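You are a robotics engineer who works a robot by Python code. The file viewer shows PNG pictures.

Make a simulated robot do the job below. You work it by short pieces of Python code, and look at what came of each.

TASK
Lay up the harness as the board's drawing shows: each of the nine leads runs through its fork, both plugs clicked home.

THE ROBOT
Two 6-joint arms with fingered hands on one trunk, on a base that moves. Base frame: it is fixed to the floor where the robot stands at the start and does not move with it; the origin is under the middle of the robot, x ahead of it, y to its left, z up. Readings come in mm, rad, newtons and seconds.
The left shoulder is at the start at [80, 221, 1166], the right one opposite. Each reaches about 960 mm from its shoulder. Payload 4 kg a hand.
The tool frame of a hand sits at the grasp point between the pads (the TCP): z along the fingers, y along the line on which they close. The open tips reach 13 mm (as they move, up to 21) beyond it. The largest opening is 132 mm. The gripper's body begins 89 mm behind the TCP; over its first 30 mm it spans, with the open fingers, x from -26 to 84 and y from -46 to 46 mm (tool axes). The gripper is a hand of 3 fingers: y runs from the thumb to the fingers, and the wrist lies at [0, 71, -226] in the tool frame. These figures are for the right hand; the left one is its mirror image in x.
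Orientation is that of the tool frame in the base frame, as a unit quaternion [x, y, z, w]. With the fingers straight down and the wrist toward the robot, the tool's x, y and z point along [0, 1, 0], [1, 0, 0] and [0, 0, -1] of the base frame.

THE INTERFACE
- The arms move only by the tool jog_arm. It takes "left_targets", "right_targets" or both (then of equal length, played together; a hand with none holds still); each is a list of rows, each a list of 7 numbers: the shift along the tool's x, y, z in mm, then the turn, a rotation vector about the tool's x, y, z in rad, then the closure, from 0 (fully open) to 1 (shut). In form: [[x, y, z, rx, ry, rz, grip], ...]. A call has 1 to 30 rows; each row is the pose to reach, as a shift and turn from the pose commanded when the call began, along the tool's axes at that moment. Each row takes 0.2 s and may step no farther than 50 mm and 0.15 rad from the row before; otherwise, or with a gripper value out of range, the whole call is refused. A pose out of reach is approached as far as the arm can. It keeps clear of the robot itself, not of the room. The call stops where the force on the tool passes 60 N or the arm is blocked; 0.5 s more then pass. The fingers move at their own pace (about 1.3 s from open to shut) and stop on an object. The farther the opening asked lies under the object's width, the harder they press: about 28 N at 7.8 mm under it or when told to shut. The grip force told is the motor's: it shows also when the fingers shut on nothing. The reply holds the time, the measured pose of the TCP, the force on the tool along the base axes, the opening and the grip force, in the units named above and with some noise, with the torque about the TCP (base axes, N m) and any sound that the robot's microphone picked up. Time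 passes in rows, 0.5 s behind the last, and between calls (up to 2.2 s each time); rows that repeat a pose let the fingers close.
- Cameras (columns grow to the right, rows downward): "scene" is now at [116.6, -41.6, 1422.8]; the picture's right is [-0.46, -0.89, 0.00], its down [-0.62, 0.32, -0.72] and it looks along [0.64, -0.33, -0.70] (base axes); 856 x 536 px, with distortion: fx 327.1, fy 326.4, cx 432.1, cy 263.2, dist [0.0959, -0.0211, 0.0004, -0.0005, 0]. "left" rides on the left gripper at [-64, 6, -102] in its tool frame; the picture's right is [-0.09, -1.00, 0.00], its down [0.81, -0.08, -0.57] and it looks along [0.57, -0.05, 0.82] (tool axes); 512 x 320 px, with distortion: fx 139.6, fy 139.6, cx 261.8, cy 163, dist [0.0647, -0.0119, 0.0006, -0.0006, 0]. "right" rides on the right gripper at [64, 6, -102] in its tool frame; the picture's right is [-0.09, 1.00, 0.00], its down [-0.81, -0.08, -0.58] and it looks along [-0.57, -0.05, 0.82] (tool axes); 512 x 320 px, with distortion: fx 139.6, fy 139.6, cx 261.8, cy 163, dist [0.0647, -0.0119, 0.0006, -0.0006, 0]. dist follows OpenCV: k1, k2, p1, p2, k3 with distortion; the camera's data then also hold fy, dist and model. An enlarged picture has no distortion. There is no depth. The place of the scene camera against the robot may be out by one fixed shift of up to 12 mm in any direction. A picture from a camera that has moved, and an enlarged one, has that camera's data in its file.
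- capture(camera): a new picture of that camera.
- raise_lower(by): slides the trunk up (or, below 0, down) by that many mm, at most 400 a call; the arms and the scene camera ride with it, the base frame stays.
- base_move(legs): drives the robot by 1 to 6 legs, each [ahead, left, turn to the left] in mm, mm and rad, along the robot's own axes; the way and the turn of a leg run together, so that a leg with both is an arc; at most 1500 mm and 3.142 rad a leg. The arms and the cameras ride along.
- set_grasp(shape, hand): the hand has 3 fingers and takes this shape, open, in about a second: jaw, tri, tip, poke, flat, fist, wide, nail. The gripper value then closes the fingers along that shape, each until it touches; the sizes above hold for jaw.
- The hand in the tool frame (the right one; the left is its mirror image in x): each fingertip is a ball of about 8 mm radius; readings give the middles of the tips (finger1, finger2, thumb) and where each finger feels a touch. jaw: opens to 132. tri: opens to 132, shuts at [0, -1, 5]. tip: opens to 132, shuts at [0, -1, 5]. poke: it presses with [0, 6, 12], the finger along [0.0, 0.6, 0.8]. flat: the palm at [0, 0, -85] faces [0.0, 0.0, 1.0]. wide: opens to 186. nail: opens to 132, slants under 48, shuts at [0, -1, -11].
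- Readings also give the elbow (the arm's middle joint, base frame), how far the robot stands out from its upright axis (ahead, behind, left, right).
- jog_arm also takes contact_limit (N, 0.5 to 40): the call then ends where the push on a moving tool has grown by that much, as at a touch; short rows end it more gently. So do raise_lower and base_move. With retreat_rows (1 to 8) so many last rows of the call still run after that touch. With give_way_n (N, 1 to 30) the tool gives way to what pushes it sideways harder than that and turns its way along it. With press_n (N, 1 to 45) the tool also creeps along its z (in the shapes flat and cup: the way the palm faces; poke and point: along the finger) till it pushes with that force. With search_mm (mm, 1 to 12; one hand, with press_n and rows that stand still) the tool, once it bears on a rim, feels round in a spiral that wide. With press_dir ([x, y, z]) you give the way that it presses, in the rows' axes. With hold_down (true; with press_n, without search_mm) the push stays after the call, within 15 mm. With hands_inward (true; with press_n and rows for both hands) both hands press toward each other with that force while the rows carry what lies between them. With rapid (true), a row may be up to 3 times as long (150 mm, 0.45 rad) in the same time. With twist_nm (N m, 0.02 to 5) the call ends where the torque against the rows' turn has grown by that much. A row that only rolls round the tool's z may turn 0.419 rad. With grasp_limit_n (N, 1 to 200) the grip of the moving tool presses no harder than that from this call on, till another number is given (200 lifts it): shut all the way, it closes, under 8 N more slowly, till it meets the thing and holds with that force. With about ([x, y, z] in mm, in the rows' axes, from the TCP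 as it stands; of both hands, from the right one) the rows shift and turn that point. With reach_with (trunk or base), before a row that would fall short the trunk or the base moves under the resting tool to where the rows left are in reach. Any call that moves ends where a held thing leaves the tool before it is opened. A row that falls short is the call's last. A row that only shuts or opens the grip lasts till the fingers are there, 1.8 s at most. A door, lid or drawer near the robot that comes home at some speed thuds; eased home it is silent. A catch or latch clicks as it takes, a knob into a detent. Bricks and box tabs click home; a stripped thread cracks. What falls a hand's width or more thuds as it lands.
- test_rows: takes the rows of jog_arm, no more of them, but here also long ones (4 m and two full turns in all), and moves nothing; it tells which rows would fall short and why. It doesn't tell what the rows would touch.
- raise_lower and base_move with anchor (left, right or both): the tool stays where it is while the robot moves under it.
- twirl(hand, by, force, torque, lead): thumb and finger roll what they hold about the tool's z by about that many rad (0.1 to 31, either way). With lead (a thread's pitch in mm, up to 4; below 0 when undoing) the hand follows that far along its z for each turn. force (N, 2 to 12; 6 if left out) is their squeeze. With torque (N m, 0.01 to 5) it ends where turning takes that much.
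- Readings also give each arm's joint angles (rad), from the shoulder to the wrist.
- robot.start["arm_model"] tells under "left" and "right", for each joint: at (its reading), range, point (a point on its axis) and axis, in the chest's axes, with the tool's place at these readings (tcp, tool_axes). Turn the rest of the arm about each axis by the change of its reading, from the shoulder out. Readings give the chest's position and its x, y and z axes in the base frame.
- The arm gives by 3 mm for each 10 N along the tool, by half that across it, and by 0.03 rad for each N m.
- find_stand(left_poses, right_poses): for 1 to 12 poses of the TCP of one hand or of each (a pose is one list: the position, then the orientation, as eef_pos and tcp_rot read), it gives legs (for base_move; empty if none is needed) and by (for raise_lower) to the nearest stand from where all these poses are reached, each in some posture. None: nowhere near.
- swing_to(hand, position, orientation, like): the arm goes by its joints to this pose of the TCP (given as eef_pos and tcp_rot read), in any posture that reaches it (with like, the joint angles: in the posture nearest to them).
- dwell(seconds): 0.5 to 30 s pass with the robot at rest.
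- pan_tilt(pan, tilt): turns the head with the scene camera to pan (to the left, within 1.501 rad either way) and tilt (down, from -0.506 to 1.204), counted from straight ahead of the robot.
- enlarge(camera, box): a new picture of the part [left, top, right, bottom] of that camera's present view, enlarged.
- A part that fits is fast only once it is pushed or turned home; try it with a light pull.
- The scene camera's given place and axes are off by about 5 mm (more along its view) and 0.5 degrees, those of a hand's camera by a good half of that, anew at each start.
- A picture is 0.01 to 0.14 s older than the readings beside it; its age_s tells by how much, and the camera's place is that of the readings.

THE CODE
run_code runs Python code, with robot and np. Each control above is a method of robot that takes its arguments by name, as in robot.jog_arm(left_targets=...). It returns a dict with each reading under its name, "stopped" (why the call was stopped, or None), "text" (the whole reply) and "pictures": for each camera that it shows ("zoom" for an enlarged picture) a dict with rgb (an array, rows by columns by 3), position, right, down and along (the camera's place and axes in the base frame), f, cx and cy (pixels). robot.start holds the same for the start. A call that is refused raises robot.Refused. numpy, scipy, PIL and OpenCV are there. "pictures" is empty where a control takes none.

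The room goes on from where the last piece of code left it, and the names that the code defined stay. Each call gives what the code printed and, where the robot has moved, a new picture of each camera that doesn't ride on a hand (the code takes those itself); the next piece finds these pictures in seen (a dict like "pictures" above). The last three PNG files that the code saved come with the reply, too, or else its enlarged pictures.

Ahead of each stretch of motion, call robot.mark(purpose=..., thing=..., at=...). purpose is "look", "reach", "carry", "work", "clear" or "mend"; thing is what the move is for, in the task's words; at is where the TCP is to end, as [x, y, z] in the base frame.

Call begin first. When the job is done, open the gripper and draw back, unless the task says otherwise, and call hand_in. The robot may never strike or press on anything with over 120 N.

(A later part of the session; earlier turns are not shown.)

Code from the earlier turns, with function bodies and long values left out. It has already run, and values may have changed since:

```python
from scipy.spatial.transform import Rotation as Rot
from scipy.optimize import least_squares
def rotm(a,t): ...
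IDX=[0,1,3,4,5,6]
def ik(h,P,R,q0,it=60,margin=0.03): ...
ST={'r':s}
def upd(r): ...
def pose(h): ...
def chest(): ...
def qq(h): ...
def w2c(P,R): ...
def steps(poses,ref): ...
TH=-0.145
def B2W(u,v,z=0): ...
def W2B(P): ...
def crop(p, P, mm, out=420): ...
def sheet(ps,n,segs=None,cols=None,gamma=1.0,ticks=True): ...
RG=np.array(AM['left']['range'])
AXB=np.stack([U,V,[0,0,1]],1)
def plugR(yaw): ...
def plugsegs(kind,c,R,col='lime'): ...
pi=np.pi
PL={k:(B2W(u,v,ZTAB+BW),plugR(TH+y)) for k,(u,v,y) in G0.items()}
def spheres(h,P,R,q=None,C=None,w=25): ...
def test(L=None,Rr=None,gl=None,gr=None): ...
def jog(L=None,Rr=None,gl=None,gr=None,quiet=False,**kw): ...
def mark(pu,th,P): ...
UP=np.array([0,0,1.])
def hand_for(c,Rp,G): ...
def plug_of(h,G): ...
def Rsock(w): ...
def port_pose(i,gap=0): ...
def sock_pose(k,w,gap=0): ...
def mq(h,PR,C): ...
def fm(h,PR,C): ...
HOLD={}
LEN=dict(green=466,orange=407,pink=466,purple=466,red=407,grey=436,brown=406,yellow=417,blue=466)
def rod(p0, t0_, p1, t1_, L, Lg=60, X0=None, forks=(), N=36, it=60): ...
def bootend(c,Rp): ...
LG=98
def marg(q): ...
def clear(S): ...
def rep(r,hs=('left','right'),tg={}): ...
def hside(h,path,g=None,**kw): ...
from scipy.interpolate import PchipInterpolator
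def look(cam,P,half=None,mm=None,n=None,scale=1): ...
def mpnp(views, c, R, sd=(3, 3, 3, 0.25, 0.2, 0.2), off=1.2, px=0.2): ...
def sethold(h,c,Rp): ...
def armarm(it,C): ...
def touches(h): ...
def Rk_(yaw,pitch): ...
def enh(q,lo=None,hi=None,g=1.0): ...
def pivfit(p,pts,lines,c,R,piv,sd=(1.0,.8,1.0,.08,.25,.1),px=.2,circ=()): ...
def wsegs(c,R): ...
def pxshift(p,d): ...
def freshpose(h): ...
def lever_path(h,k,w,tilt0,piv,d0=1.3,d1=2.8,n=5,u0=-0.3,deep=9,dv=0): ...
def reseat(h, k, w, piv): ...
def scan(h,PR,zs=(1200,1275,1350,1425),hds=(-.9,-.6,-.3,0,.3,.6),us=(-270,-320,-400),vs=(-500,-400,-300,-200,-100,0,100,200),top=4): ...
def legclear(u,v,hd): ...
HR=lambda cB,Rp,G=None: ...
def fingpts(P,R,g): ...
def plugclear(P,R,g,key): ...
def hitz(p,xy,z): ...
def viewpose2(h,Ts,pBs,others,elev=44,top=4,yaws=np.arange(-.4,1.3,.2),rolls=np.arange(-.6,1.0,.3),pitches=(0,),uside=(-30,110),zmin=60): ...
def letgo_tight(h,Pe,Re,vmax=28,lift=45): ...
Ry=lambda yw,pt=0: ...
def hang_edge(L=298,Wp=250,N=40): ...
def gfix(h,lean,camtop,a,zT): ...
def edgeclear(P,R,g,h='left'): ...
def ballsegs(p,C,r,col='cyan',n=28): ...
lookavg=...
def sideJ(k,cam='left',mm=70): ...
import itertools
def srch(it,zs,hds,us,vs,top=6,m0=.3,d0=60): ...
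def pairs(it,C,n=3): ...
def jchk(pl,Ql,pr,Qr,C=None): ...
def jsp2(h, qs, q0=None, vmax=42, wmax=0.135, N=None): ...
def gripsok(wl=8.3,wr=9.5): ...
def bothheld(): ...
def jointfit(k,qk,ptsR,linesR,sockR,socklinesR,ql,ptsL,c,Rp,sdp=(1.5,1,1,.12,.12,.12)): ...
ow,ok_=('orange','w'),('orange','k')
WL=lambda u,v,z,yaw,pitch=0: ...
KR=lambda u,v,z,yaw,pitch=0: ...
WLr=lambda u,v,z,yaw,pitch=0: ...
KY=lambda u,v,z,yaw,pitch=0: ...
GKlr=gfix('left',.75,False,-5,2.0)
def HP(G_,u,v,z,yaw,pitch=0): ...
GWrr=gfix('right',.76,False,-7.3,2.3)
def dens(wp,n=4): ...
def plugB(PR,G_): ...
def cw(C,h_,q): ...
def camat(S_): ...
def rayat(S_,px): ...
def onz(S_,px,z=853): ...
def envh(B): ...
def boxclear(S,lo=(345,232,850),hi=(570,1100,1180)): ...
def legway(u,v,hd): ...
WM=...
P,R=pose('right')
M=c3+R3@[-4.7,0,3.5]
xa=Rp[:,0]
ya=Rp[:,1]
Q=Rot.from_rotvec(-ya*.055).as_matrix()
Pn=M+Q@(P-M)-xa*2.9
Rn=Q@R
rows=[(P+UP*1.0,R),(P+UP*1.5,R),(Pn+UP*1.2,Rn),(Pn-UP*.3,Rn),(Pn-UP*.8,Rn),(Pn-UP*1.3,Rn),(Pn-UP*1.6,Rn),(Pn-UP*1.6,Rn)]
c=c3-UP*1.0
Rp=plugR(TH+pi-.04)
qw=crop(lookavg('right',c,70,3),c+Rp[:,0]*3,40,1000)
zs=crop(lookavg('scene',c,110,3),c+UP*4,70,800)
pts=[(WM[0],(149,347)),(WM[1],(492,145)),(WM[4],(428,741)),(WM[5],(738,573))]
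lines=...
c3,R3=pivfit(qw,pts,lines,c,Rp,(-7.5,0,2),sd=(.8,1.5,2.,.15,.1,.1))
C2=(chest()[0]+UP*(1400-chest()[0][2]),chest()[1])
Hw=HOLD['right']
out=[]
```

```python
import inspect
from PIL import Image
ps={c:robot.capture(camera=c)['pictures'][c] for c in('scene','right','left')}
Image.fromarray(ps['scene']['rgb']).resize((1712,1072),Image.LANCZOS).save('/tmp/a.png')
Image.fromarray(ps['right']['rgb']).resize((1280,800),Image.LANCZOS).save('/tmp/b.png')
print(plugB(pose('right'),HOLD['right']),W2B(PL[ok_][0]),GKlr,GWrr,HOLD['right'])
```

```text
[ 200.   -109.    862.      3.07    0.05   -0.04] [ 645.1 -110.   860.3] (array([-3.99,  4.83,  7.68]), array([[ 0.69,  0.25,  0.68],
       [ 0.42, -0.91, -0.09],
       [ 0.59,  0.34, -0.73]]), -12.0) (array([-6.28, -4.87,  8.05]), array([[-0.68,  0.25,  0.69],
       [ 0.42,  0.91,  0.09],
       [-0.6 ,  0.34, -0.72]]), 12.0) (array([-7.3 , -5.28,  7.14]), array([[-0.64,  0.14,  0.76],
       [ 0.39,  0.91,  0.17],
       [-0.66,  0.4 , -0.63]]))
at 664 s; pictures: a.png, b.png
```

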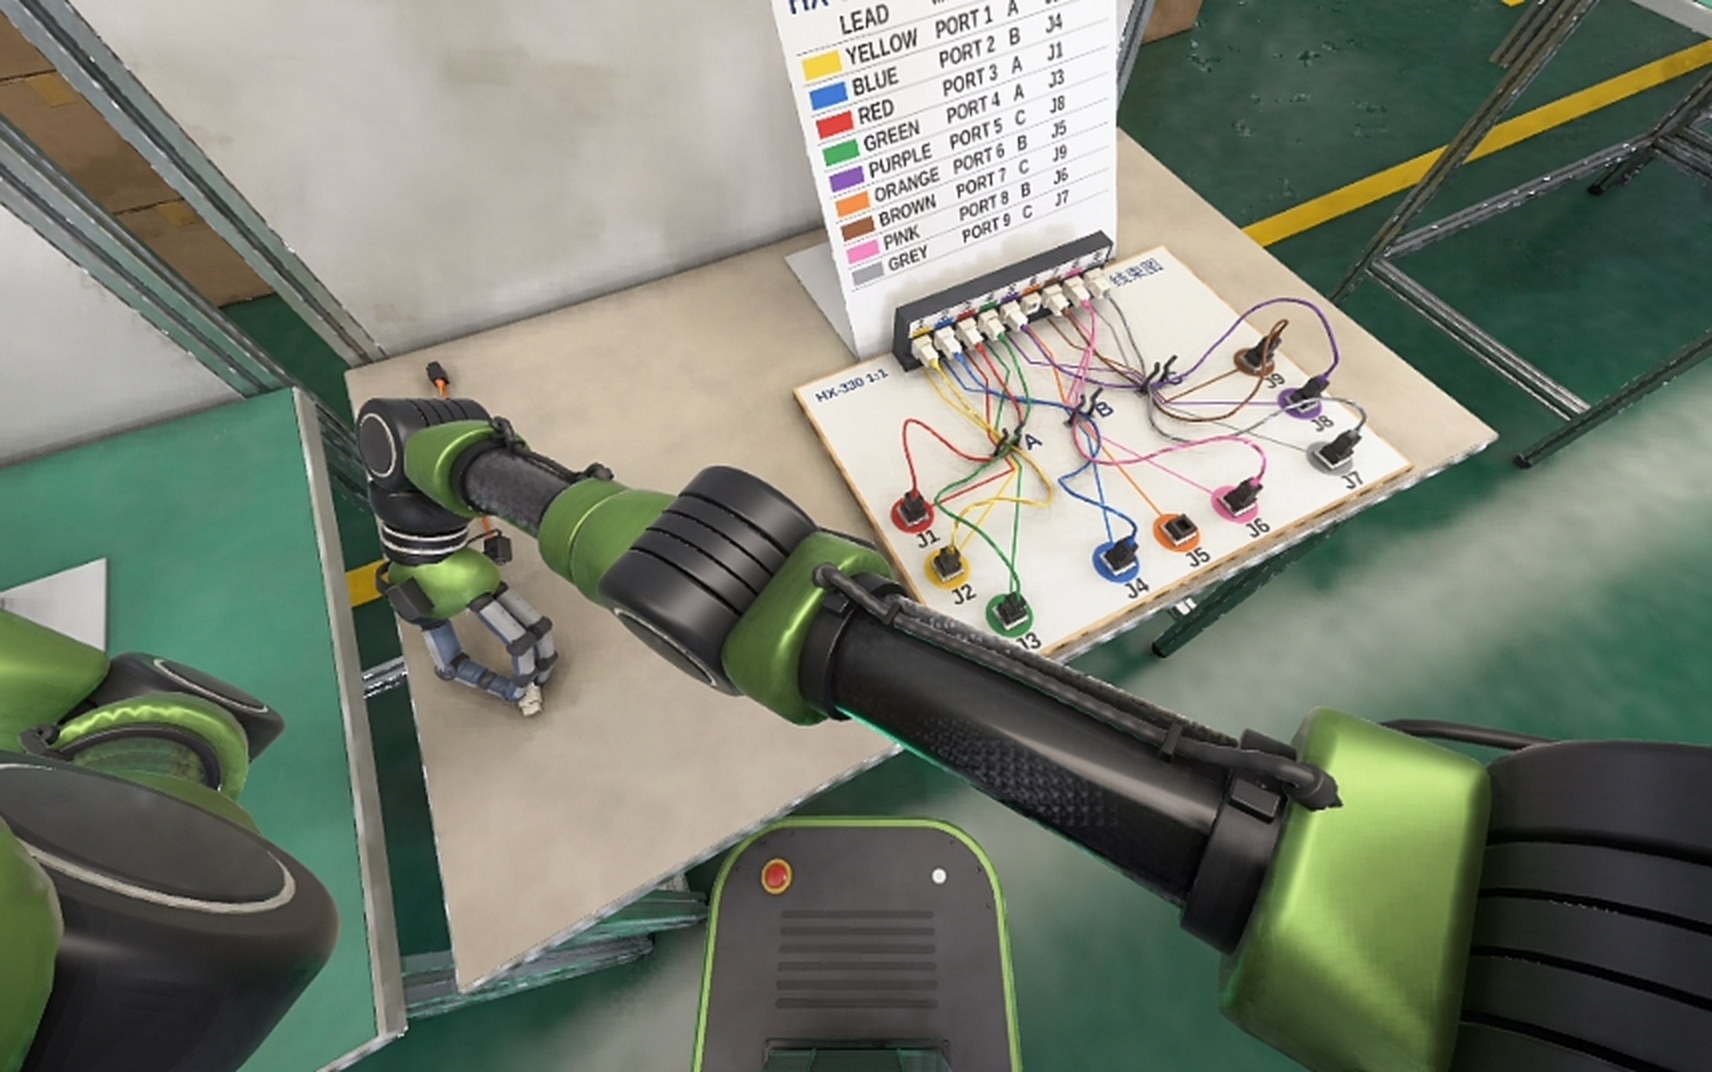

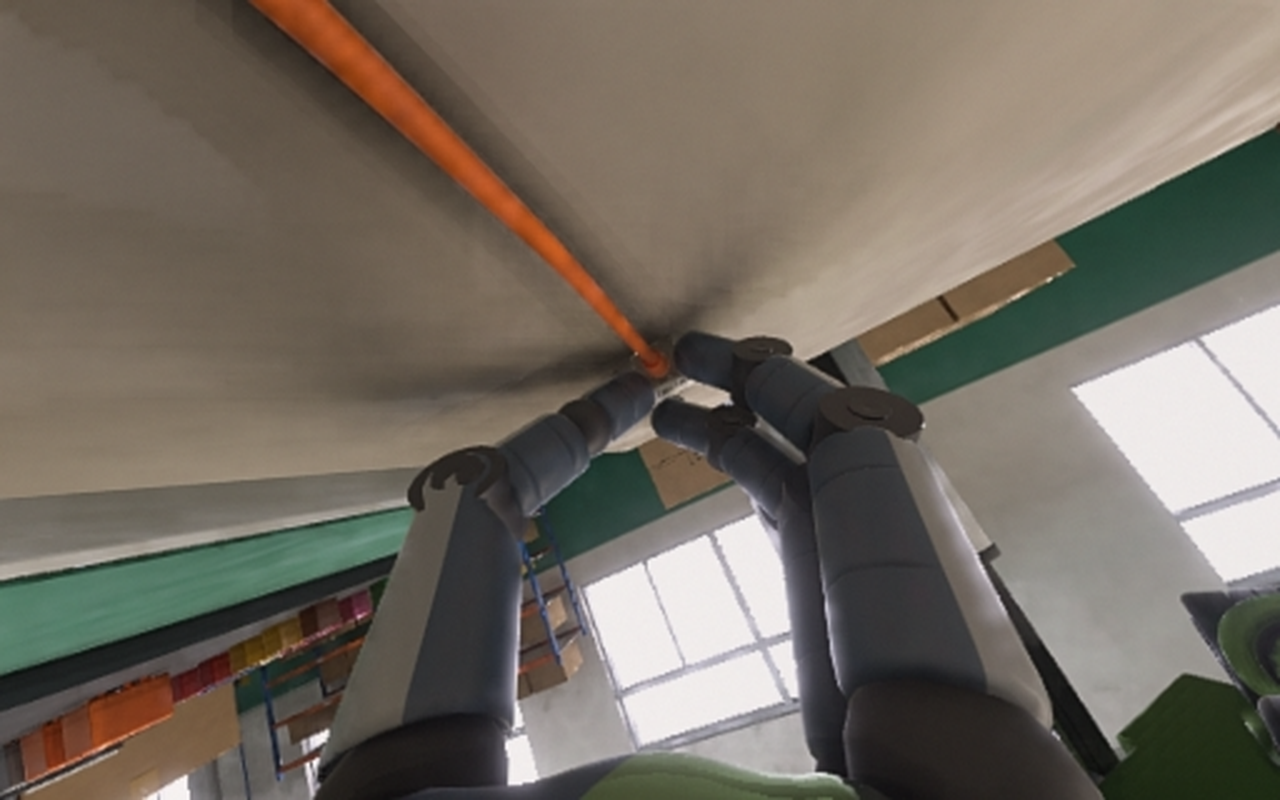

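```python
print(C2[0],chest()[0],qq('right').round(2),qq('left').round(2),RG.round(2).tolist())
G=HOLD['right']
W_=HP(G,490,-440,890,-.3,.2);qW=mq('right',W_,C2);print(qW.round(2),marg(qW))
q0=ik('right',*w2c(*pose('right')),qq('right'),margin=0)[0]
for t in np.linspace(0,1,9):
    q=q0+(qW-q0)*t;PR=cw(C2,'right',q);pb=plugB(PR,G);print(q.round(2),pb,round(np.linalg.norm(pb[:3]-W2B(PL[ok_][0]))),clear(spheres('right',*PR,q,C2)).min().round())
```

```text
[ 194.2 -138.9 1400. ] [ 194.2 -138.9 1290.3] [-1.    1.11  0.    0.24  0.71 -1.5   2.64] [ 1.08  0.71  0.    2.16 -0.35 -1.52 -0.81] [[-1.87, 1.87], [-1.15, 2.16], [0.0, 0.0], [0.03, 2.57], [-2.86, 2.86], [-2.01, 2.01], [-3.0, 3.0]]
[-0.65  0.72  0.    0.83 -0.59 -1.46 -0.5 ] 0.5284337462126993
[-1.    1.12  0.    0.22  0.71 -1.49  2.63] [ 198.   -110.    973.      3.07    0.06   -0.04] 461 92.0
[-0.96  1.07  0.    0.3   0.55 -1.49  2.24] [ 261.   -173.    926.     -2.91    0.34   -0.04] 395 48.0
[-0.91  1.02  0.    0.38  0.39 -1.49  1.85] [ 330.   -231.    900.     -2.52    0.55    0.09] 340 20.0
[-0.87  0.97  0.    0.45  0.22 -1.48  1.45] [ 394.   -280.    891.     -2.04    0.62    0.31] 305 8.0
[-0.83  0.92  0.    0.53  0.06 -1.48  1.06] [ 447.   -319.    893.     -1.57    0.56    0.49] 290 6.0
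[-0.78  0.87  0.    0.6  -0.1  -1.47  0.67] [ 484.   -349.    899.     -1.18    0.41    0.53] 291 9.0
[-0.74  0.82  0.    0.68 -0.27 -1.47  0.28] [ 503.   -375.    902.     -0.86    0.26    0.44] 304 11.0
[-0.7   0.77  0.    0.75 -0.43 -1.46 -0.11] [ 504.   -404.    899.     -0.56    0.18    0.25] 328 11.0
[-0.65  0.72  0.    0.83 -0.59 -1.46 -0.5 ] [ 490.  -441.   890.    -0.3    0.2   -0. ] 367 9.0
at 664 s; pictures: none, as the robot has not moved
```

```python
from scipy.optimize import minimize
print(LG)
def drag(path,mu=.6,wp=150,n=20,L=407,LGe=None):
    # planar rod with friction; path: white (u,v,yaw); returns black (u,v,yaw)
    LGe=LGe or LG;ds=L/n;EI=LGe**3
    def pts(th,w):
        b=np.array(w[:2])-31*np.array([np.cos(w[2]),np.sin(w[2])]);ln=np.r_[[ds]*n,21,21]
        a=np.r_[th,th[-1]];return b+np.cumsum(np.c_[np.cos(a),np.sin(a)]*ln[:,None],0)
    w0=path[0];th=np.full(n+1,w0[2]-np.pi);X=pts(th,w0);W=np.r_[np.clip((np.arange(1,n+1)*ds-110)/30,0,1)*ds,wp/2,wp/2]*mu;out=[]
    for w in path[1:]:
        def E(t):
            k=np.diff(np.r_[w[2]-np.pi,t]);l=np.r_[ds/2,[ds]*(n-1),ds/2];return (EI/2*(k*k/l).sum()+(W*np.sqrt(((pts(t,w)-X)**2).sum(1)+.05)).sum())/1e3
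        th=minimize(E,th,method='BFGS',options={'maxiter':150}).x;X=pts(th,w);out.append(np.r_[X[-2:].mean(0).round(),th[-1].round(2)])
    return out,X
def mkp(wps,n=24):
    A=np.array(wps,float);return PchipInterpolator(np.linspace(0,1,len(A)),A)(np.linspace(0,1,n))
for end in[(490,-440,-.3),(540,-420,-.3),(560,-400,-.4),(540,-400,-.2)]:
  for mu,wp in((.5,100),(.8,250)):
    pa=mkp([(200,-110,np.pi),(330,-231,2*np.pi-2.52),(447,-319,2*np.pi-1.57),((503+end[0])/2,(-375+end[1])/2+15,2*np.pi-.86),(end[0],end[1],2*np.pi+end[2])],16)
    o,X=drag(pa,mu,wp);print(end,mu,wp,o[7],o[11],o[-1])
```

```text
98
(490, -440, -0.3) 0.5 100 [ 738.   -114.     -0.36] [722.   -99.     0.28] [ 671.   -115.      0.59]
(490, -440, -0.3) 0.8 250 [ 694.   -116.     -0.46] [ 694.   -112.     -0.05] [ 681.   -115.      0.49]
(540, -420, -0.3) 0.5 100 [ 738.   -114.     -0.35] [ 734.  -100.     0.1] [708.   -98.     0.49]
(540, -420, -0.3) 0.8 250 [ 694.   -116.     -0.46] [ 694.   -114.     -0.24] [ 693.  -110.     0.2]
(560, -400, -0.4) 0.5 100 [ 738.   -114.     -0.35] [ 737.   -102.     -0.03] [728.   -95.     0.28]
(560, -400, -0.4) 0.8 250 [ 694.   -116.     -0.46] [ 694.   -115.     -0.36] [ 694.   -112.     -0.06]
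(540, -400, -0.2) 0.5 100 [ 738.   -114.     -0.35] [ 736.   -102.      0.02] [713.   -97.     0.41]
(540, -400, -0.2) 0.8 250 [ 694.   -116.     -0.46] [ 694.   -115.     -0.32] [ 694.   -111.      0.11]
at 664 s; pictures: none, as the robot has not moved
```

```python
for wps in[[(200,-110,np.pi),(250,-230,2*np.pi-2.55),(335,-340,2*np.pi-1.85),(425,-410,2*np.pi-1.05),(500,-430,2*np.pi-.3)],
           [(200,-110,np.pi),(230,-200,2*np.pi-2.6),(300,-310,2*np.pi-1.85),(400,-390,2*np.pi-1.05),(490,-415,2*np.pi-.3)],
           [(200,-110,np.pi),(200,-170,2*np.pi-2.7),(270,-280,2*np.pi-1.9),(370,-370,2*np.pi-1.05),(470,-400,2*np.pi-.3)],
           [(200,-110,np.pi),(250,-230,2*np.pi-2.55),(335,-340,2*np.pi-1.85),(435,-400,2*np.pi-1.05),(530,-410,2*np.pi-.3)]]:
  for mu,wp in((.5,100),(.8,250)):
    o,X=drag(mkp(wps,17),mu,wp);print(wps[-1][:2],mu,wp,o[3],o[7],o[11],o[-1])
for (u,v) in[(500,-430),(490,-415),(470,-400),(530,-410)]:
    W_=HP(G,u,v,890,-.3,.2);print(u,v,fm('right',W_,C2),[(round(armarm([('left',HP(GKlr,ub,-120,860,y)),('right',W_)],C2)),fm('left',HP(GKlr,ub,-120,860,y),C2)[:5]) for ub,y in((645,.3),(645,.6),(600,.3),(600,.6),(600,.8))])
```

```text
(500, -430) 0.5 100 [ 682.   -111.     -0.03] [ 682.   -111.     -0.08] [ 672.   -104.      0.21] [ 650.   -103.      0.48]
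(500, -430) 0.8 250 [ 677.   -110.      0.01] [ 677.   -110.     -0.02] [ 676.   -110.      0.09] [ 671.   -110.      0.37]
(490, -415) 0.5 100 [ 677.   -110.     -0.01] [ 676.   -110.     -0.03] [ 664.   -105.      0.15] [ 646.   -102.      0.39]
(490, -415) 0.8 250 [ 675.   -110.      0.01] [ 674. -110.   -0.] [ 673.   -110.      0.07] [ 669.   -110.      0.28]
(470, -400) 0.5 100 [ 661.   -110.     -0.01] [ 660.   -110.     -0.01] [ 649.   -106.      0.09] [ 634.  -102.     0.3]
(470, -400) 0.8 250 [ 661. -110.   -0.] [ 660. -110.   -0.] [ 659.   -110.      0.03] [ 656.   -109.      0.19]
(530, -410) 0.5 100 [ 682.   -111.     -0.03] [ 682.   -111.     -0.08] [ 677.  -106.     0.1] [ 668.   -101.      0.31]
(530, -410) 0.8 250 [ 677.   -110.      0.01] [ 677.   -110.     -0.02] [ 677.   -110.     -0.01] [ 675.   -109.      0.15]
500 -430 0.42 [-0.7, 0.8, 0.7, -0.6, -1.4, -0.5] [(105, '0.53 '), (83, '0.39 '), (95, '0.45 '), (74, '0.28 '), (70, '0.21 ')]
490 -415 0.49 [-0.7, 0.7, 0.8, -0.6, -1.5, -0.5] [(94, '0.53 '), (70, '0.39 '), (83, '0.45 '), (64, '0.28 '), (57, '0.21 ')]
470 -400 0.48 [-0.7, 0.7, 0.9, -0.6, -1.5, -0.5] [(81, '0.53 '), (61, '0.39 '), (74, '0.45 '), (58, '0.28 '), (46, '0.21 ')]
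530 -410 -9.00 [(-99, '0.53 '), (-99, '0.39 '), (-99, '0.45 '), (-99, '0.28 '), (-99, '0.21 ')]
at 664 s; pictures: none, as the robot has not moved
```

```python
def HPr(G_,u,v,z,yaw,pitch=0,roll=0): return hand_for(B2W(u,v,z),plugR(TH+yaw)@rotm([0,1,0],pitch)@rotm([1,0,0],roll),G_)
def ikC(h_,PR,C,q): return ik(h_,C[1].T@(PR[0]-C[0]),C[1].T@PR[1],q)
q=q0;qs=[]
for w in[(230,-200,955,-2.6,.25,0),(300,-310,935,-1.85,.35,.15),(400,-385,920,-1.05,.25,.2),(490,-415,895,-.3,.2,0)]:
    q,e=ikC('right',HPr(G,*w),C2,q+[0,0,0,.1,-.3,0,-.7]);qs.append(q);print(q.round(2),round(e,4),round(marg(q),2))
_ch=chest
def jspC(h_,qs,q0,C,**k):
    p,Q=jsp2(h_,qs,q0,**k);return [cw(C,h_,q) for q in Q],Q
pr,Qr=jspC('right',qs,q0,C2);print(len(pr),steps(pr,cw(C2,'right',q0)))
for PR,q in list(zip(pr,Qr))[::2]: print(plugB(PR,G),q.round(2),clear(spheres('right',*PR,q,C2)).min().round())
ql0=qq('left');Lh=HP(GKlr,630,-108,860+110,.3);print(mq('left',Lh,C2).round(2),W2B(cw(C2,'left',ql0)[0]))
```

```text
[-1.    0.93  0.    0.63  0.49 -1.87  2.16] 0.0001 0.14
[-0.94  0.72  0.    1.02  0.11 -1.98  1.35] 0.1696 0.03
[-0.82  0.63  0.    1.08 -0.35 -1.95  0.34] 0.0 0.05
[-0.69  0.74  0.    0.81 -0.59 -1.48 -0.47] 0.0 0.51
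25 (np.float64(24.68874188953466), 0.13067099936604207)
[ 199.   -117.    971.      3.12    0.07   -0.04] [-1.    1.1   0.    0.26  0.7  -1.53  2.6 ] 91.0
[ 206.   -151.    967.     -2.94    0.13   -0.04] [-1.    1.04  0.    0.41  0.63 -1.68  2.45] 87.0
[ 221.   -189.    960.     -2.69    0.21   -0.01] [-1.    0.96  0.    0.57  0.53 -1.83  2.25] 80.0
[ 249.   -218.    946.     -2.45    0.32    0.04] [-1.    0.88  0.    0.73  0.42 -1.9   2.01] 66.0
[ 283.   -251.    938.     -2.19    0.42    0.13] [-0.97  0.8   0.    0.88  0.29 -1.95  1.74] 56.0
[ 318.   -286.    933.     -1.9     0.45    0.24] [-0.94  0.73  0.    1.    0.15 -1.98  1.44] 49.0
[ 348.   -318.    926.     -1.63    0.41    0.3 ] [-0.91  0.69  0.    1.04 -0.   -1.98  1.13] 40.0
[ 373.   -349.    922.     -1.38    0.33    0.3 ] [-0.88  0.66  0.    1.07 -0.15 -1.97  0.81] 35.0
[ 393.   -375.    920.     -1.15    0.26    0.24] [-0.84  0.63  0.    1.08 -0.3  -1.96  0.48] 34.0
[ 413.   -395.    918.     -0.92    0.24    0.16] [-0.79  0.64  0.    1.07 -0.41 -1.92  0.17] 34.0
[ 444.   -405.    910.     -0.68    0.22    0.1 ] [-0.75  0.67  0.    0.98 -0.5  -1.77 -0.1 ] 27.0
[ 475.   -412.    900.     -0.44    0.2     0.04] [-0.71  0.71  0.    0.88 -0.56 -1.59 -0.34] 18.0
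[ 490.  -415.   895.    -0.3    0.2    0. ] [-0.69  0.74  0.    0.81 -0.59 -1.48 -0.47] 14.0
[ 0.31  0.49  0.    1.41 -0.68 -1.74 -0.66] [ 484.83  276.41 1472.15]
at 664 s; pictures: none, as the robot has not moved
```

```python
def qfor(w,q,q6):
    T=HPr(G,*w)
    def res(x):
        qx=q.copy();qx[[0,1,3,4,6]]=x;qx[5]=q6;PR=cw(C2,'right',qx);Rp=PR[1]@G[1].T;c=PR[0]-Rp@G[0]
        return np.r_[(c-B2W(*w[:3]))/5,Rot.from_matrix(PR[1]@T[1].T).as_rotvec()*[3,3,10]]
    x=least_squares(res,q[[0,1,3,4,6]]).x;qx=q.copy();qx[[0,1,3,4,6]]=x;qx[5]=q6;return qx
WP=[(232,-200,955,-2.6,.25,0),(310,-305,937,-1.85,.35,.15),(405,-382,922,-1.05,.25,.2)]
qs2=[qfor(w,q_,q6) for w,q_,q6 in zip(WP,qs,(-1.75,-1.85,-1.82))]+[qs[3]]
pr,Qr=jspC('right',qs2,q0,C2);print(len(pr),steps(pr,cw(C2,'right',q0)))
for PR,q in list(zip(pr,Qr))[::3]: print(plugB(PR,G),q.round(2),clear(spheres('right',*PR,q,C2)).min().round())
h='right';mark('carry','orange lead, white plug',pose(h)[0]+UP*110)
r=upd(robot.raise_lower(by=110));rep(r)
z=lookavg('right',plug_of(h,G)[0],70,3);sheet([z],'a.png',wsegs(*plug_of(h,G)) if 0 else plugsegs('w' if ow[1]=='w' else ow[1],*plug_of(h,G)),gamma=.7)
print(touches(h))
```

```text
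27 (np.float64(24.413436519796413), 0.13185863542473622)
[ 199.   -118.    971.      3.12    0.07   -0.04] [-1.    1.12  0.    0.22  0.7  -1.52  2.58] 90.0
[ 212.   -173.    961.     -2.81    0.14   -0.02] [-1.    1.11  0.    0.25  0.57 -1.68  2.28] 81.0
[ 258.   -217.    940.     -2.43    0.28    0.05] [-1.    1.03  0.    0.4   0.38 -1.78  1.95] 59.0
[ 297.   -255.    912.     -2.1     0.48    0.3 ] [-1.    0.72  0.    0.96  0.17 -1.83  1.71] 27.0
[ 307.   -303.    935.     -1.69    0.5     0.61] [-1.    0.46  0.    1.43 -0.05 -1.85  1.41] 44.0
[ 358.   -335.    943.     -1.35    0.3     0.61] [-0.95  0.47  0.    1.37 -0.23 -1.84  0.96] 49.0
[ 399.   -375.    927.     -1.07    0.17    0.42] [-0.86  0.52  0.    1.25 -0.36 -1.83  0.5 ] 36.0
[ 434.   -398.    908.     -0.77    0.15    0.21] [-0.78  0.59  0.    1.09 -0.48 -1.75  0.07] 22.0
[ 477.   -410.    898.     -0.43    0.18    0.06] [-0.72  0.69  0.    0.89 -0.57 -1.56 -0.33] 16.0
t 666.3 stopped  ['right_touch: [[8.2, 11.3, 6.3], [-6.9, 1.4, 11.4], [1.9, -2.8, 3.4]]', 'stops so far: 1']
  left [ 488.3  276.9 1470.7] F(uvz) [-0.2  0.7 -1.2] w 22.5 g 0.0
  right [ 207.4 -104.2  979.8] F(uvz) [ 0.4 -0.2 -0.2] w 7.8 g 22.0
right contacts on plug [[-6.3, 9.2, 2.3], [5.9, -4.8, 5.0], [-6.3, -6.5, 2.6]]
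None
at 666 s; pictures: scene, a.png
```

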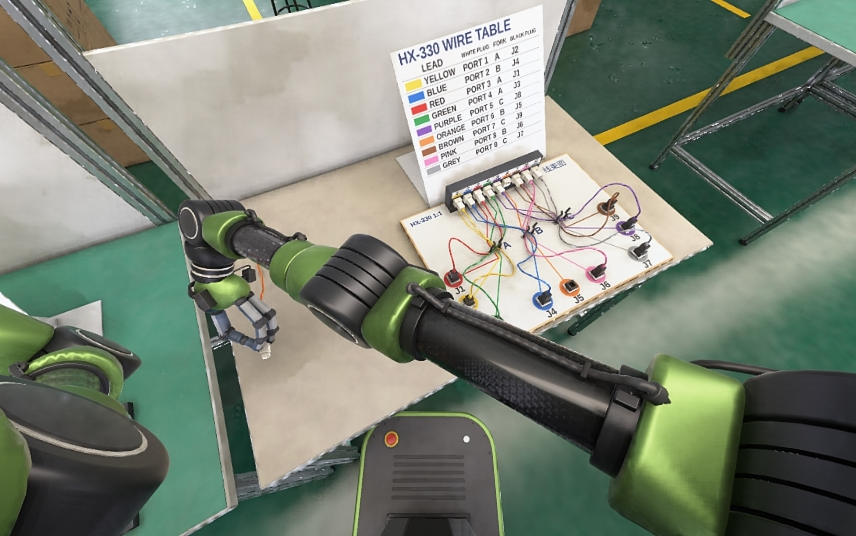

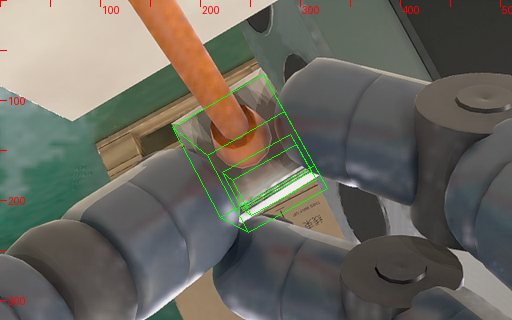

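```python
C2=chest();q0=ik('right',*w2c(*pose('right')),qq('right'),margin=0)[0]
def qopt(w,q):
    T=HPr(G,*w);Bk=np.array([625,-110,860.])
    def res(x):
        qx=q.copy();qx[IDX]=x;PR=cw(C2,'right',qx);Rp=PR[1]@G[1].T;c=W2B(PR[0]-Rp@G[0]);e=Rot.from_matrix(AXB.T@Rp).as_euler('ZYX')
        return np.r_[(c-w[:3])/[40,40,15],(e[0]-w[3]+np.pi)%(2*np.pi)*20-np.pi*20,(e[1]-.25)*4,e[2]*7,max(0,-1.9-qx[5])*200,max(0,w[6-1]*0+CH-np.linalg.norm(c-Bk))/6]
    x=least_squares(res,q[IDX]).x;qx=q.copy();qx[IDX]=x;return qx
qs2=[]
for w,q_,CH in zip([(232,-200,955,-2.6,.25,0),(310,-305,937,-1.85,.35,.15),(405,-382,922,-1.05,.25,.2)],qs,(405,365,345)):
    qs2.append(qopt(w,q_));print(qs2[-1].round(2),plugB(cw(C2,'right',qs2[-1]),G))
qs2.append(ikC('right',HP(G,490,-415,895,-.3,.2),C2,qs[3])[0])
pr,Qr=jsp2('right',qs2,q0,wmax=.13);print(len(pr),steps(pr,pose('right')))
for PR,q in list(zip(pr,Qr))[::3]: print(plugB(PR,G),q.round(2),clear(spheres('right',*PR,q,C2)).min().round())
pa=[plugB(PR,G) for PR in pr[::2]];pa=np.array([(200,-110,np.pi)]+[(a[0],a[1],a[3]%(2*np.pi)) for a in pa]);o,X=drag(pa,.6,150,L=383);print(o[3],o[6],o[9],o[-1])
n=len(pr);print(Rot.from_matrix(pose('right')[1].T@pr[-1][1]).magnitude())
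print(test(None,pr[:n//2]))
```

```text
[-1.    0.93  0.    0.63  0.49 -1.87  2.16] [ 232.   -200.    955.     -2.6     0.25    0.  ]
[-0.93  1.29  0.   -0.16  0.09 -1.69  1.26] [ 310.   -305.    937.     -1.85    0.25    0.  ]
[-0.83  0.91  0.    0.56 -0.43 -1.9   0.33] [ 424.   -383.    920.     -1.05    0.21   -0.02]
25 (np.float64(25.708969328037057), 0.12789947681740937)
[ 201.   -116.    970.      3.12    0.07   -0.04] [-1.    1.1   0.    0.26  0.7  -1.53  2.59] 90.0
[ 212.   -169.    962.     -2.83    0.17   -0.03] [-1.    0.97  0.    0.54  0.59 -1.78  2.37] 83.0
[ 256.   -215.    946.     -2.46    0.29    0.03] [-0.99  0.97  0.    0.55  0.41 -1.85  1.99] 66.0
[ 290.   -274.    937.     -2.08    0.25    0.02] [-0.96  1.22  0.   -0.    0.21 -1.72  1.52] 57.0
[ 333.   -316.    934.     -1.71    0.26    0.01] [-0.92  1.27  0.   -0.12  0.01 -1.7   1.11] 54.0
[ 401.   -350.    927.     -1.32    0.22    0.03] [-0.88  1.08  0.    0.24 -0.25 -1.82  0.71] 46.0
[ 429.   -391.    914.     -0.96    0.23   -0.04] [-0.81  0.87  0.    0.62 -0.47 -1.89  0.2 ] 35.0
[ 465.   -409.    901.     -0.58    0.23   -0.01] [-0.74  0.77  0.    0.77 -0.57 -1.69 -0.22] 21.0
[ 490.  -415.   895.    -0.3    0.2   -0. ] [-0.69  0.73  0.    0.82 -0.59 -1.49 -0.48] 14.0
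[ 660.   -112.     -0.12] [ 660.   -112.     -0.12] [ 656.   -109.      0.13] [ 640.   -110.      0.45]
2.9093909862211538
test: right hand would fall short: row 11, 12 (row 11: joint 5 at its end (1 is at the shoulder); short by 7.0 mm and 0.035 rad; no clear posture reaches the last pose from here; it does with the base 450.0 mm ahead and 0.0 to the left and the trunk moved by 150.0; with reach_with the robot looks for a place from which the rows are in reach)
False
at 666 s; pictures: scene
```

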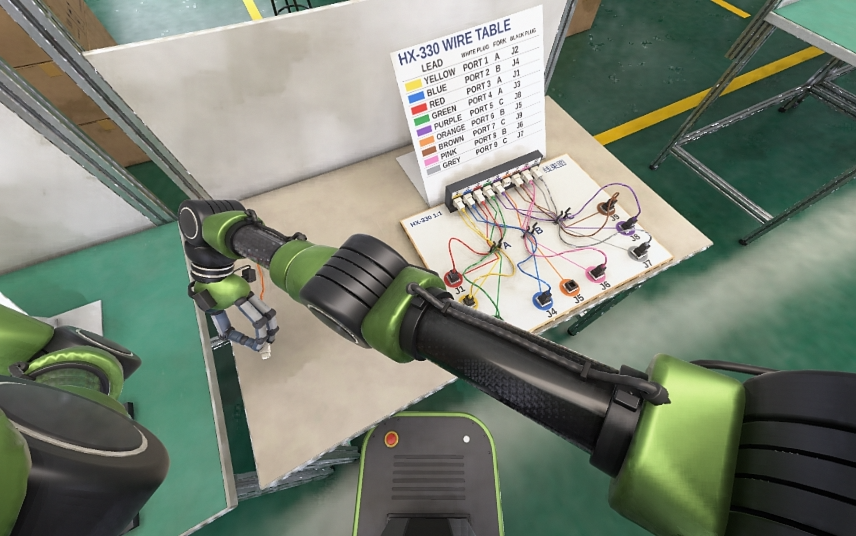

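```python
def qopt(w,q,CH,q6m=-1.92):
    Bk=np.array([625,-110,860.])
    def res(x):
        qx=q.copy();qx[IDX]=x;PR=cw(C2,'right',qx);Rp=PR[1]@G[1].T;c=W2B(PR[0]-Rp@G[0]);e=Rot.from_matrix(AXB.T@Rp).as_euler('ZYX')
        return np.r_[(c-w[:3])/[40,40,15],((e[0]-w[3]+np.pi)%(2*np.pi)-np.pi)*20,(e[1]-.25)*4,e[2]*7,max(0,q6m-qx[5])*200,max(0,.6-qx[3])*200,max(0,CH-np.linalg.norm(c-Bk))/6]
    x=least_squares(res,q[IDX]).x;qx=q.copy();qx[IDX]=x;return qx
qs2=[]
for w,q_,CH in zip([(232,-200,955,-2.6,.25,0),(310,-305,937,-1.85,.35,.15),(405,-382,922,-1.05,.25,.2)],qs,(405,362,345)):
    qs2.append(qopt(w,q_,CH));print(qs2[-1].round(2),plugB(cw(C2,'right',qs2[-1]),G))
qs2.append(ikC('right',HP(G,485,-410,895,-.3,.2),C2,qs[3])[0])
pr,Qr=jsp2('right',qs2,q0,wmax=.13);print(len(pr),steps(pr,pose('right')))
for PR,q in list(zip(pr,Qr))[::3]: print(plugB(PR,G),q.round(2),clear(spheres('right',*PR,q,C2)).min().round())
pa=[plugB(PR,G) for PR in pr[::2]];pa=np.array([(200,-110,np.pi)]+[(a[0],a[1],a[3]%(2*np.pi)) for a in pa]);o,X=drag(pa,.6,150,L=383);print(o[3],o[6],o[9],o[-1])
print([round(Rot.from_matrix(pose('right')[1].T@p[1]).magnitude(),2) for p in pr[-5:]])
print(test(None,pr))
```

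```text
[-1.    0.93  0.    0.63  0.49 -1.87  2.16] [ 232.   -200.    955.     -2.6     0.25    0.  ]
[-0.96  0.9   0.    0.6   0.01 -1.92  1.4 ] [ 329.   -304.    925.     -1.87    0.24    0.2 ]
[-0.83  0.88  0.    0.62 -0.43 -1.92  0.32] [ 421.   -381.    920.     -1.05    0.21   -0.01]
26 (np.float64(26.366351832430567), 0.12436933095244368)
[ 201.   -115.    971.      3.12    0.07   -0.05] [-1.    1.11  0.    0.25  0.7  -1.53  2.59] 91.0
[ 215.   -163.    965.     -2.84    0.18   -0.04] [-1.    0.99  0.    0.52  0.6  -1.76  2.37] 86.0
[ 246.   -219.    945.     -2.47    0.27    0.04] [-1.    0.92  0.    0.63  0.41 -1.89  2.03] 64.0
[ 297.   -278.    928.     -2.09    0.27    0.17] [-0.98  0.91  0.    0.61  0.15 -1.92  1.64] 43.0
[ 351.   -318.    924.     -1.71    0.22    0.2 ] [-0.94  0.9   0.    0.6  -0.08 -1.92  1.22] 39.0
[ 397.   -351.    926.     -1.36    0.18    0.14] [-0.9   0.89  0.    0.61 -0.28 -1.92  0.77] 42.0
[ 421.   -382.    920.     -1.05    0.21   -0.01] [-0.83  0.88  0.    0.62 -0.43 -1.92  0.31] 40.0
[ 451.   -400.    902.     -0.69    0.26   -0.03] [-0.77  0.81  0.    0.71 -0.53 -1.77 -0.11] 23.0
[ 482.   -409.    895.     -0.35    0.21    0.  ] [-0.71  0.72  0.    0.84 -0.59 -1.54 -0.43] 15.0
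[ 654.   -110.     -0.02] [ 654.   -111.     -0.09] [ 653.   -109.      0.04] [ 639.  -108.     0.4]
[2.52, 2.65, 2.77, 2.86, 2.91]
test: every row is in reach
True
at 666 s; pictures: scene
```

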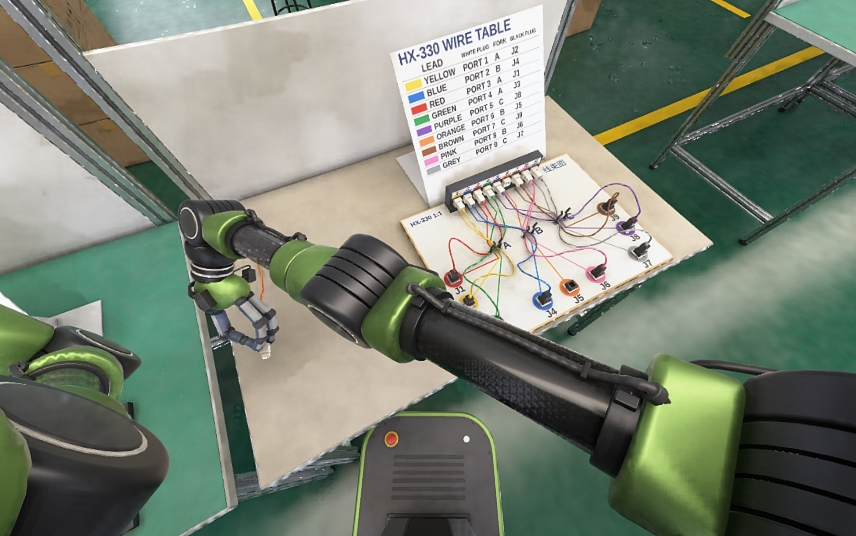

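```python
print([ (v,float(envh(np.array([[500.,v,0]]))[0])) for v in(-440,-470,-490,-510,-530,-560)])
mark('carry','orange lead, white plug',pr[-1][0]);r=jog(None,pr);print(qq('right').round(2),plugB(pose('right'),G));touches('right')
z=lookavg('right',plug_of('right',G)[0],70,3);z2=look('scene',B2W(560,-200,870),mm=520);sheet([z],'a.png',plugsegs(ow[1],*plug_of('right',G)),gamma=.7);sheet([z2],'b.png')
```

```text
[(-440, 868.0), (-470, 868.0), (-490, 868.0), (-510, 868.0), (-530, 868.0), (-560, 868.0)]
t 672.0 stopped stopped in row 26 (right hand): the held thing left the tool; the commanded ['stops so far: 1']
  right [ 465.6 -409.3  904.9] F(uvz) [ 0.5 -0.2  0.4] w 0.0 g 15.8 miss [-12.3   4.    1.5] 0.13
[-0.73  0.73  0.    0.84 -0.59 -1.61 -0.36] [ 473.   -407.    896.     -0.43    0.22   -0.01]
right contacts on plug []
at 672 s; pictures: scene, a.png, b.png
```

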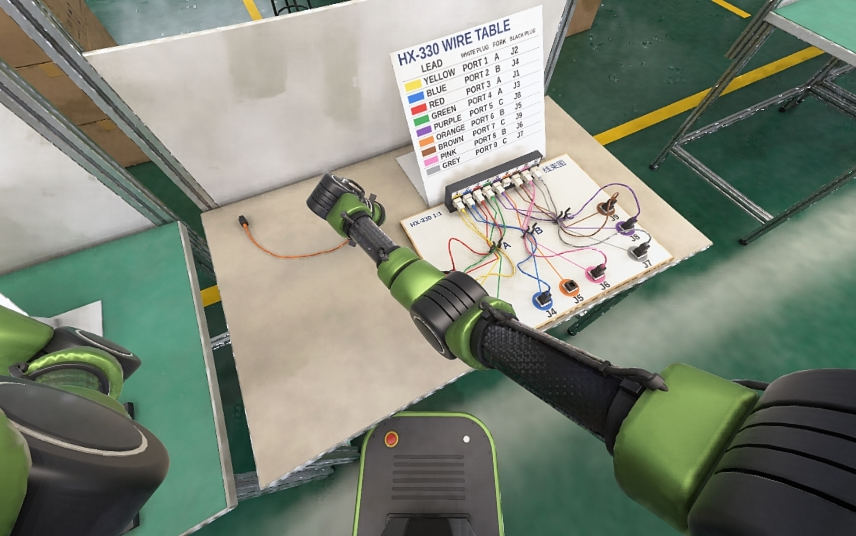

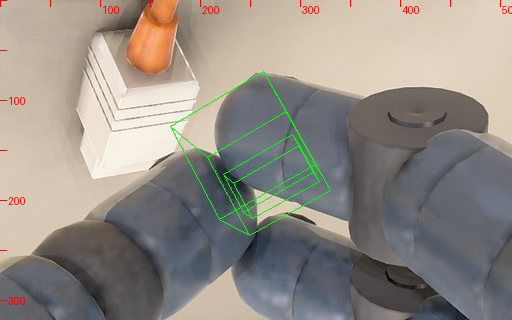

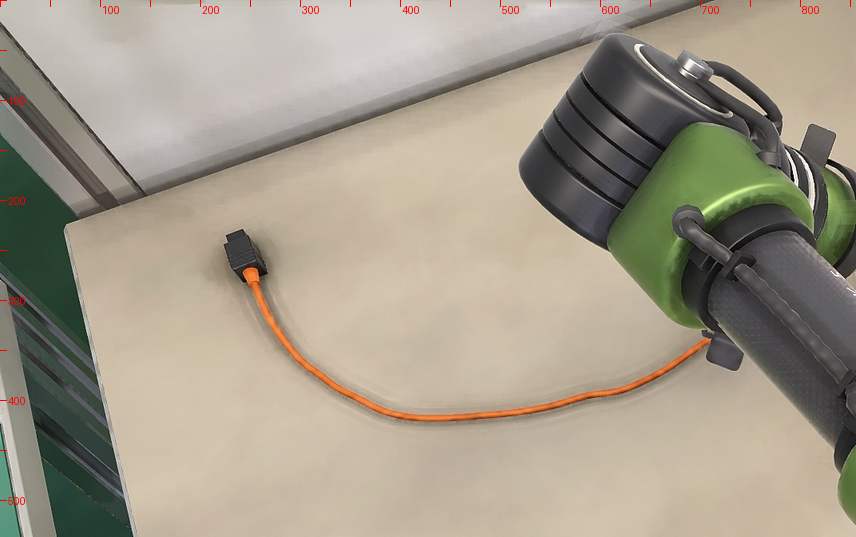

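```python
print(r['text'][:900])
h='right';print(freshpose(h));c0,R0=plug_of(h,G)
zr=lookavg('right',c0-UP*30,90,5)
from scipy.optimize import least_squares
print(WM)
def onplane(p,xy,z):
    d=p['along']+p['right']*(xy[0]-p['cx'])/p['f']+p['down']*(xy[1]-p['cy'])/p.get('fy',p['f']);return p['position']+d*(z-p['position'][2])/d[2]
cw_=onplane(z,(140,85),862);print(W2B(cw_))
zr=lookavg('right',cw_,75,5);zc=crop(zr,cw_,48,700);sheet([zc],'a.png',gamma=1.3)
ck=onplane(z2,(245,255),861);print(W2B(ck));zk=lookavg('scene',ck,60,5);zkc=crop(zk,ck,70,600);sheet([zkc],'b.png',gamma=.6)
```

```text
t: 672.0
left_eef_pos: [952.6, 291.5, 1468.0]
left_tcp_rot: [0.552, 0.279, 0.771, 0.152]
left_contact_force: [0.4, 0.5, -0.2]
left_ft_torque: [-0.02, -0.02, 0.0]
left_grip_width: 22.5
left_grasp_force: 0.1
left_shape: tip
left_fingertips: [[-11.9, 18.6, 4.4], [11.7, 17.4, 4.9], [0.1, -19.7, 3.9]]
left_joint angles: [1.087, 0.709, 0.0, 2.161, -0.342, -1.517, -0.806]
left_elbow: [628.2, 118.2, 1138.8]
right_eef_pos: [831.3, -384.8, 901.8]
right_tcp_rot: [0.42, 0.846, 0.05, 0.324]
right_contact_force: [0.5, -0.3, 0.4]
right_ft_torque: [0.0, -0.04, -0.02]
right_grip_width: 0.0
right_grasp_force: 15.8
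right_shape: tip
right_fingertips: [[12.4, 5.3, 5.2], [-12.2, 4.8, 5.0], [0.5, -6.2, 4.0]]
right_joint angles: [-0.73, 0.726, 0.0, 0.843, -0.586, -1.613, -0.361]
right_elbow: [405.9, -336.0, 1144.4]
right joints allow a turn about the tool's z of: [3.491, -2.269]
trunk travel left (down, up): [-
[ 1.1 -0.8  0.2]
[(-9.7, -7.25, -7.25), (-9.7, 7.25, -7.25), (-9.7, -7.25, 7.25), (-9.7, 7.25, 7.25), (11, -7.25, 7.25), (11, 7.25, 7.25), (19.6, -6.35, 3.4), (19.6, 6.35, 3.4)]
[ 479.67 -424.43  865.13]
[ 622.96 -109.42  864.13]
at 672 s; pictures: a.png, b.png
```

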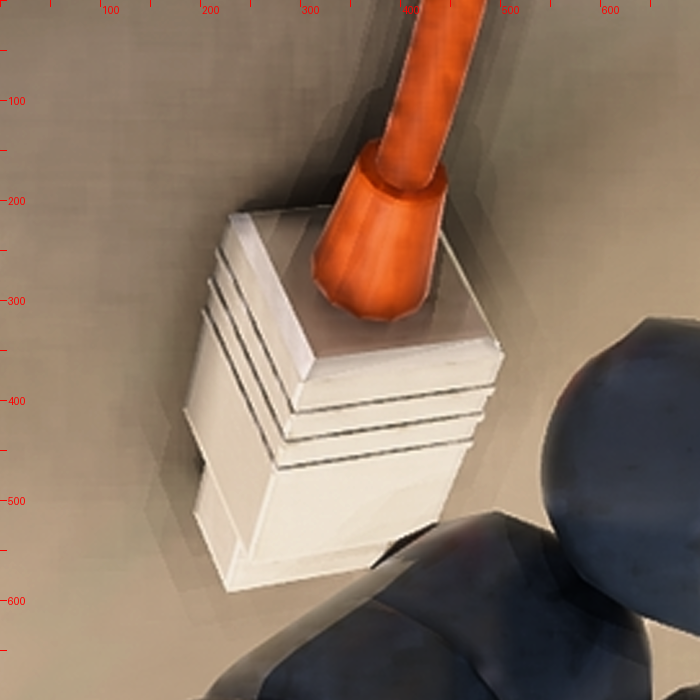

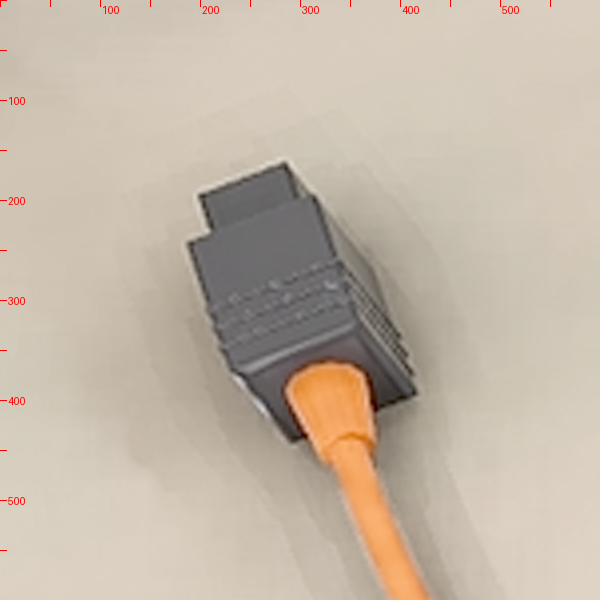

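```python
cw0=cw_.copy();cw0[2]=860.4+0*cw_[2];zt=PL[ok_][0][2];cw0[2]=zt
best=None
pts=[((-9.7,-7.25,-7.25),(229,213)),((-9.7,-7.25,7.25),(311,372)),((-9.7,7.25,7.25),(504,350)),((11,-7.25,7.25),(248,562)),((11,-7.25,-7.25),(184,410)),((19.6,-6.35,3.4),(228,591)),((19.6,-6.35,-3.4),(193,512))]
cW,RW=mpnp([(zc,pts,[])],cw0,plugR(TH-.6),sd=(15,15,5,.02,.02,.6));print(W2B(cW),Rot.from_matrix(AXB.T@RW).as_euler('ZYX').round(3))
cW,RW=mpnp([(zc,pts,[])],cW,plugR(TH+Rot.from_matrix(AXB.T@RW).as_euler('ZYX')[0]),sd=(5,5,5,.02,.02,.2));print(W2B(cW),Rot.from_matrix(AXB.T@RW).as_euler('ZYX').round(3))
pk=[((19.8,5,5),(199,194)),((19.8,-5,5),(286,161)),((11,7.25,7.25),(188,243)),((11,-7.25,7.25),(316,196)),((-10,7.25,7.25),(231,372)),((-10,-7.25,7.25),(359,327)),((-10,-7.25,-7.25),(417,393)),((-10,7.25,-7.25),(291,442))]
ck0=ck.copy();ck0[2]=zt;cK,RK=mpnp([(zkc,pk,[])],ck0,plugR(TH+.2),sd=(15,15,.3,.01,.01,.5));print(W2B(cK),Rot.from_matrix(AXB.T@RK).as_euler('ZYX').round(3))
sheet([zc],'a.png',plugsegs(ow[1],cW,RW),gamma=1.3);sheet([zkc],'b.png',plugsegs(ok_[1],cK,RK),gamma=.6)
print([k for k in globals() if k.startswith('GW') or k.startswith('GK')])
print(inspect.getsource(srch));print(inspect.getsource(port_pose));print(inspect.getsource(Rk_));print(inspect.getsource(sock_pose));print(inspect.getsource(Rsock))
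```

```text
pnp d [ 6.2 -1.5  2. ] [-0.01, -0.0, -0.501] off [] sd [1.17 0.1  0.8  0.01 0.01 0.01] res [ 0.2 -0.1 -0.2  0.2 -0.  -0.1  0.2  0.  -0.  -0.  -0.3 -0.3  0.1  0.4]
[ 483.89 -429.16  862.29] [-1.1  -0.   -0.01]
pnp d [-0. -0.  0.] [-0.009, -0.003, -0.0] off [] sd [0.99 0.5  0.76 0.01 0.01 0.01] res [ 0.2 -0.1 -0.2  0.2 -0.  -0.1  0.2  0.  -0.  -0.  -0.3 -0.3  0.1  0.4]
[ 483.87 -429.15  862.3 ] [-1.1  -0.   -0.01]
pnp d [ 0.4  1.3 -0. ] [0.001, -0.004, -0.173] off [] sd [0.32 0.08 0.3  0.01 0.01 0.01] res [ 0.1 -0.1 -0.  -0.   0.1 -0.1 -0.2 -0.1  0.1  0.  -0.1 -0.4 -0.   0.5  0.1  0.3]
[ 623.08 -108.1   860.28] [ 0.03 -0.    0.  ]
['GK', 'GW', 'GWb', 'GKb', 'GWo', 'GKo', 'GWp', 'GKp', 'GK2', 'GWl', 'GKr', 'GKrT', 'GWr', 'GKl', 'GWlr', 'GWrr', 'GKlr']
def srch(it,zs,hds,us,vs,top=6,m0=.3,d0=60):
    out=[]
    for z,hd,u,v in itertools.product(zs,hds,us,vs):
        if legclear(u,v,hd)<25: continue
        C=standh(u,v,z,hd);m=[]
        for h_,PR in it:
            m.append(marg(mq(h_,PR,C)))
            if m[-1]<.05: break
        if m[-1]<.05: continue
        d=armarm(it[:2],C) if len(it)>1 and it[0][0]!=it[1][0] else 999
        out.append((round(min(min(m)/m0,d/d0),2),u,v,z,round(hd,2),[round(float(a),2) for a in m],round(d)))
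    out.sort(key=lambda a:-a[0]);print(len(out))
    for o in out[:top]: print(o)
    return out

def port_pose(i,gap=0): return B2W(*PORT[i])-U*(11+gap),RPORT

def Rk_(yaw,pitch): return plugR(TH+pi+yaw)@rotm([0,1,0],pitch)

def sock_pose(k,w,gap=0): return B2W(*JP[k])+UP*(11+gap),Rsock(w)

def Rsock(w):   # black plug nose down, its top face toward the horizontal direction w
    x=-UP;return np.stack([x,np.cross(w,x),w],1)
at 672 s; pictures: a.png, b.png
```

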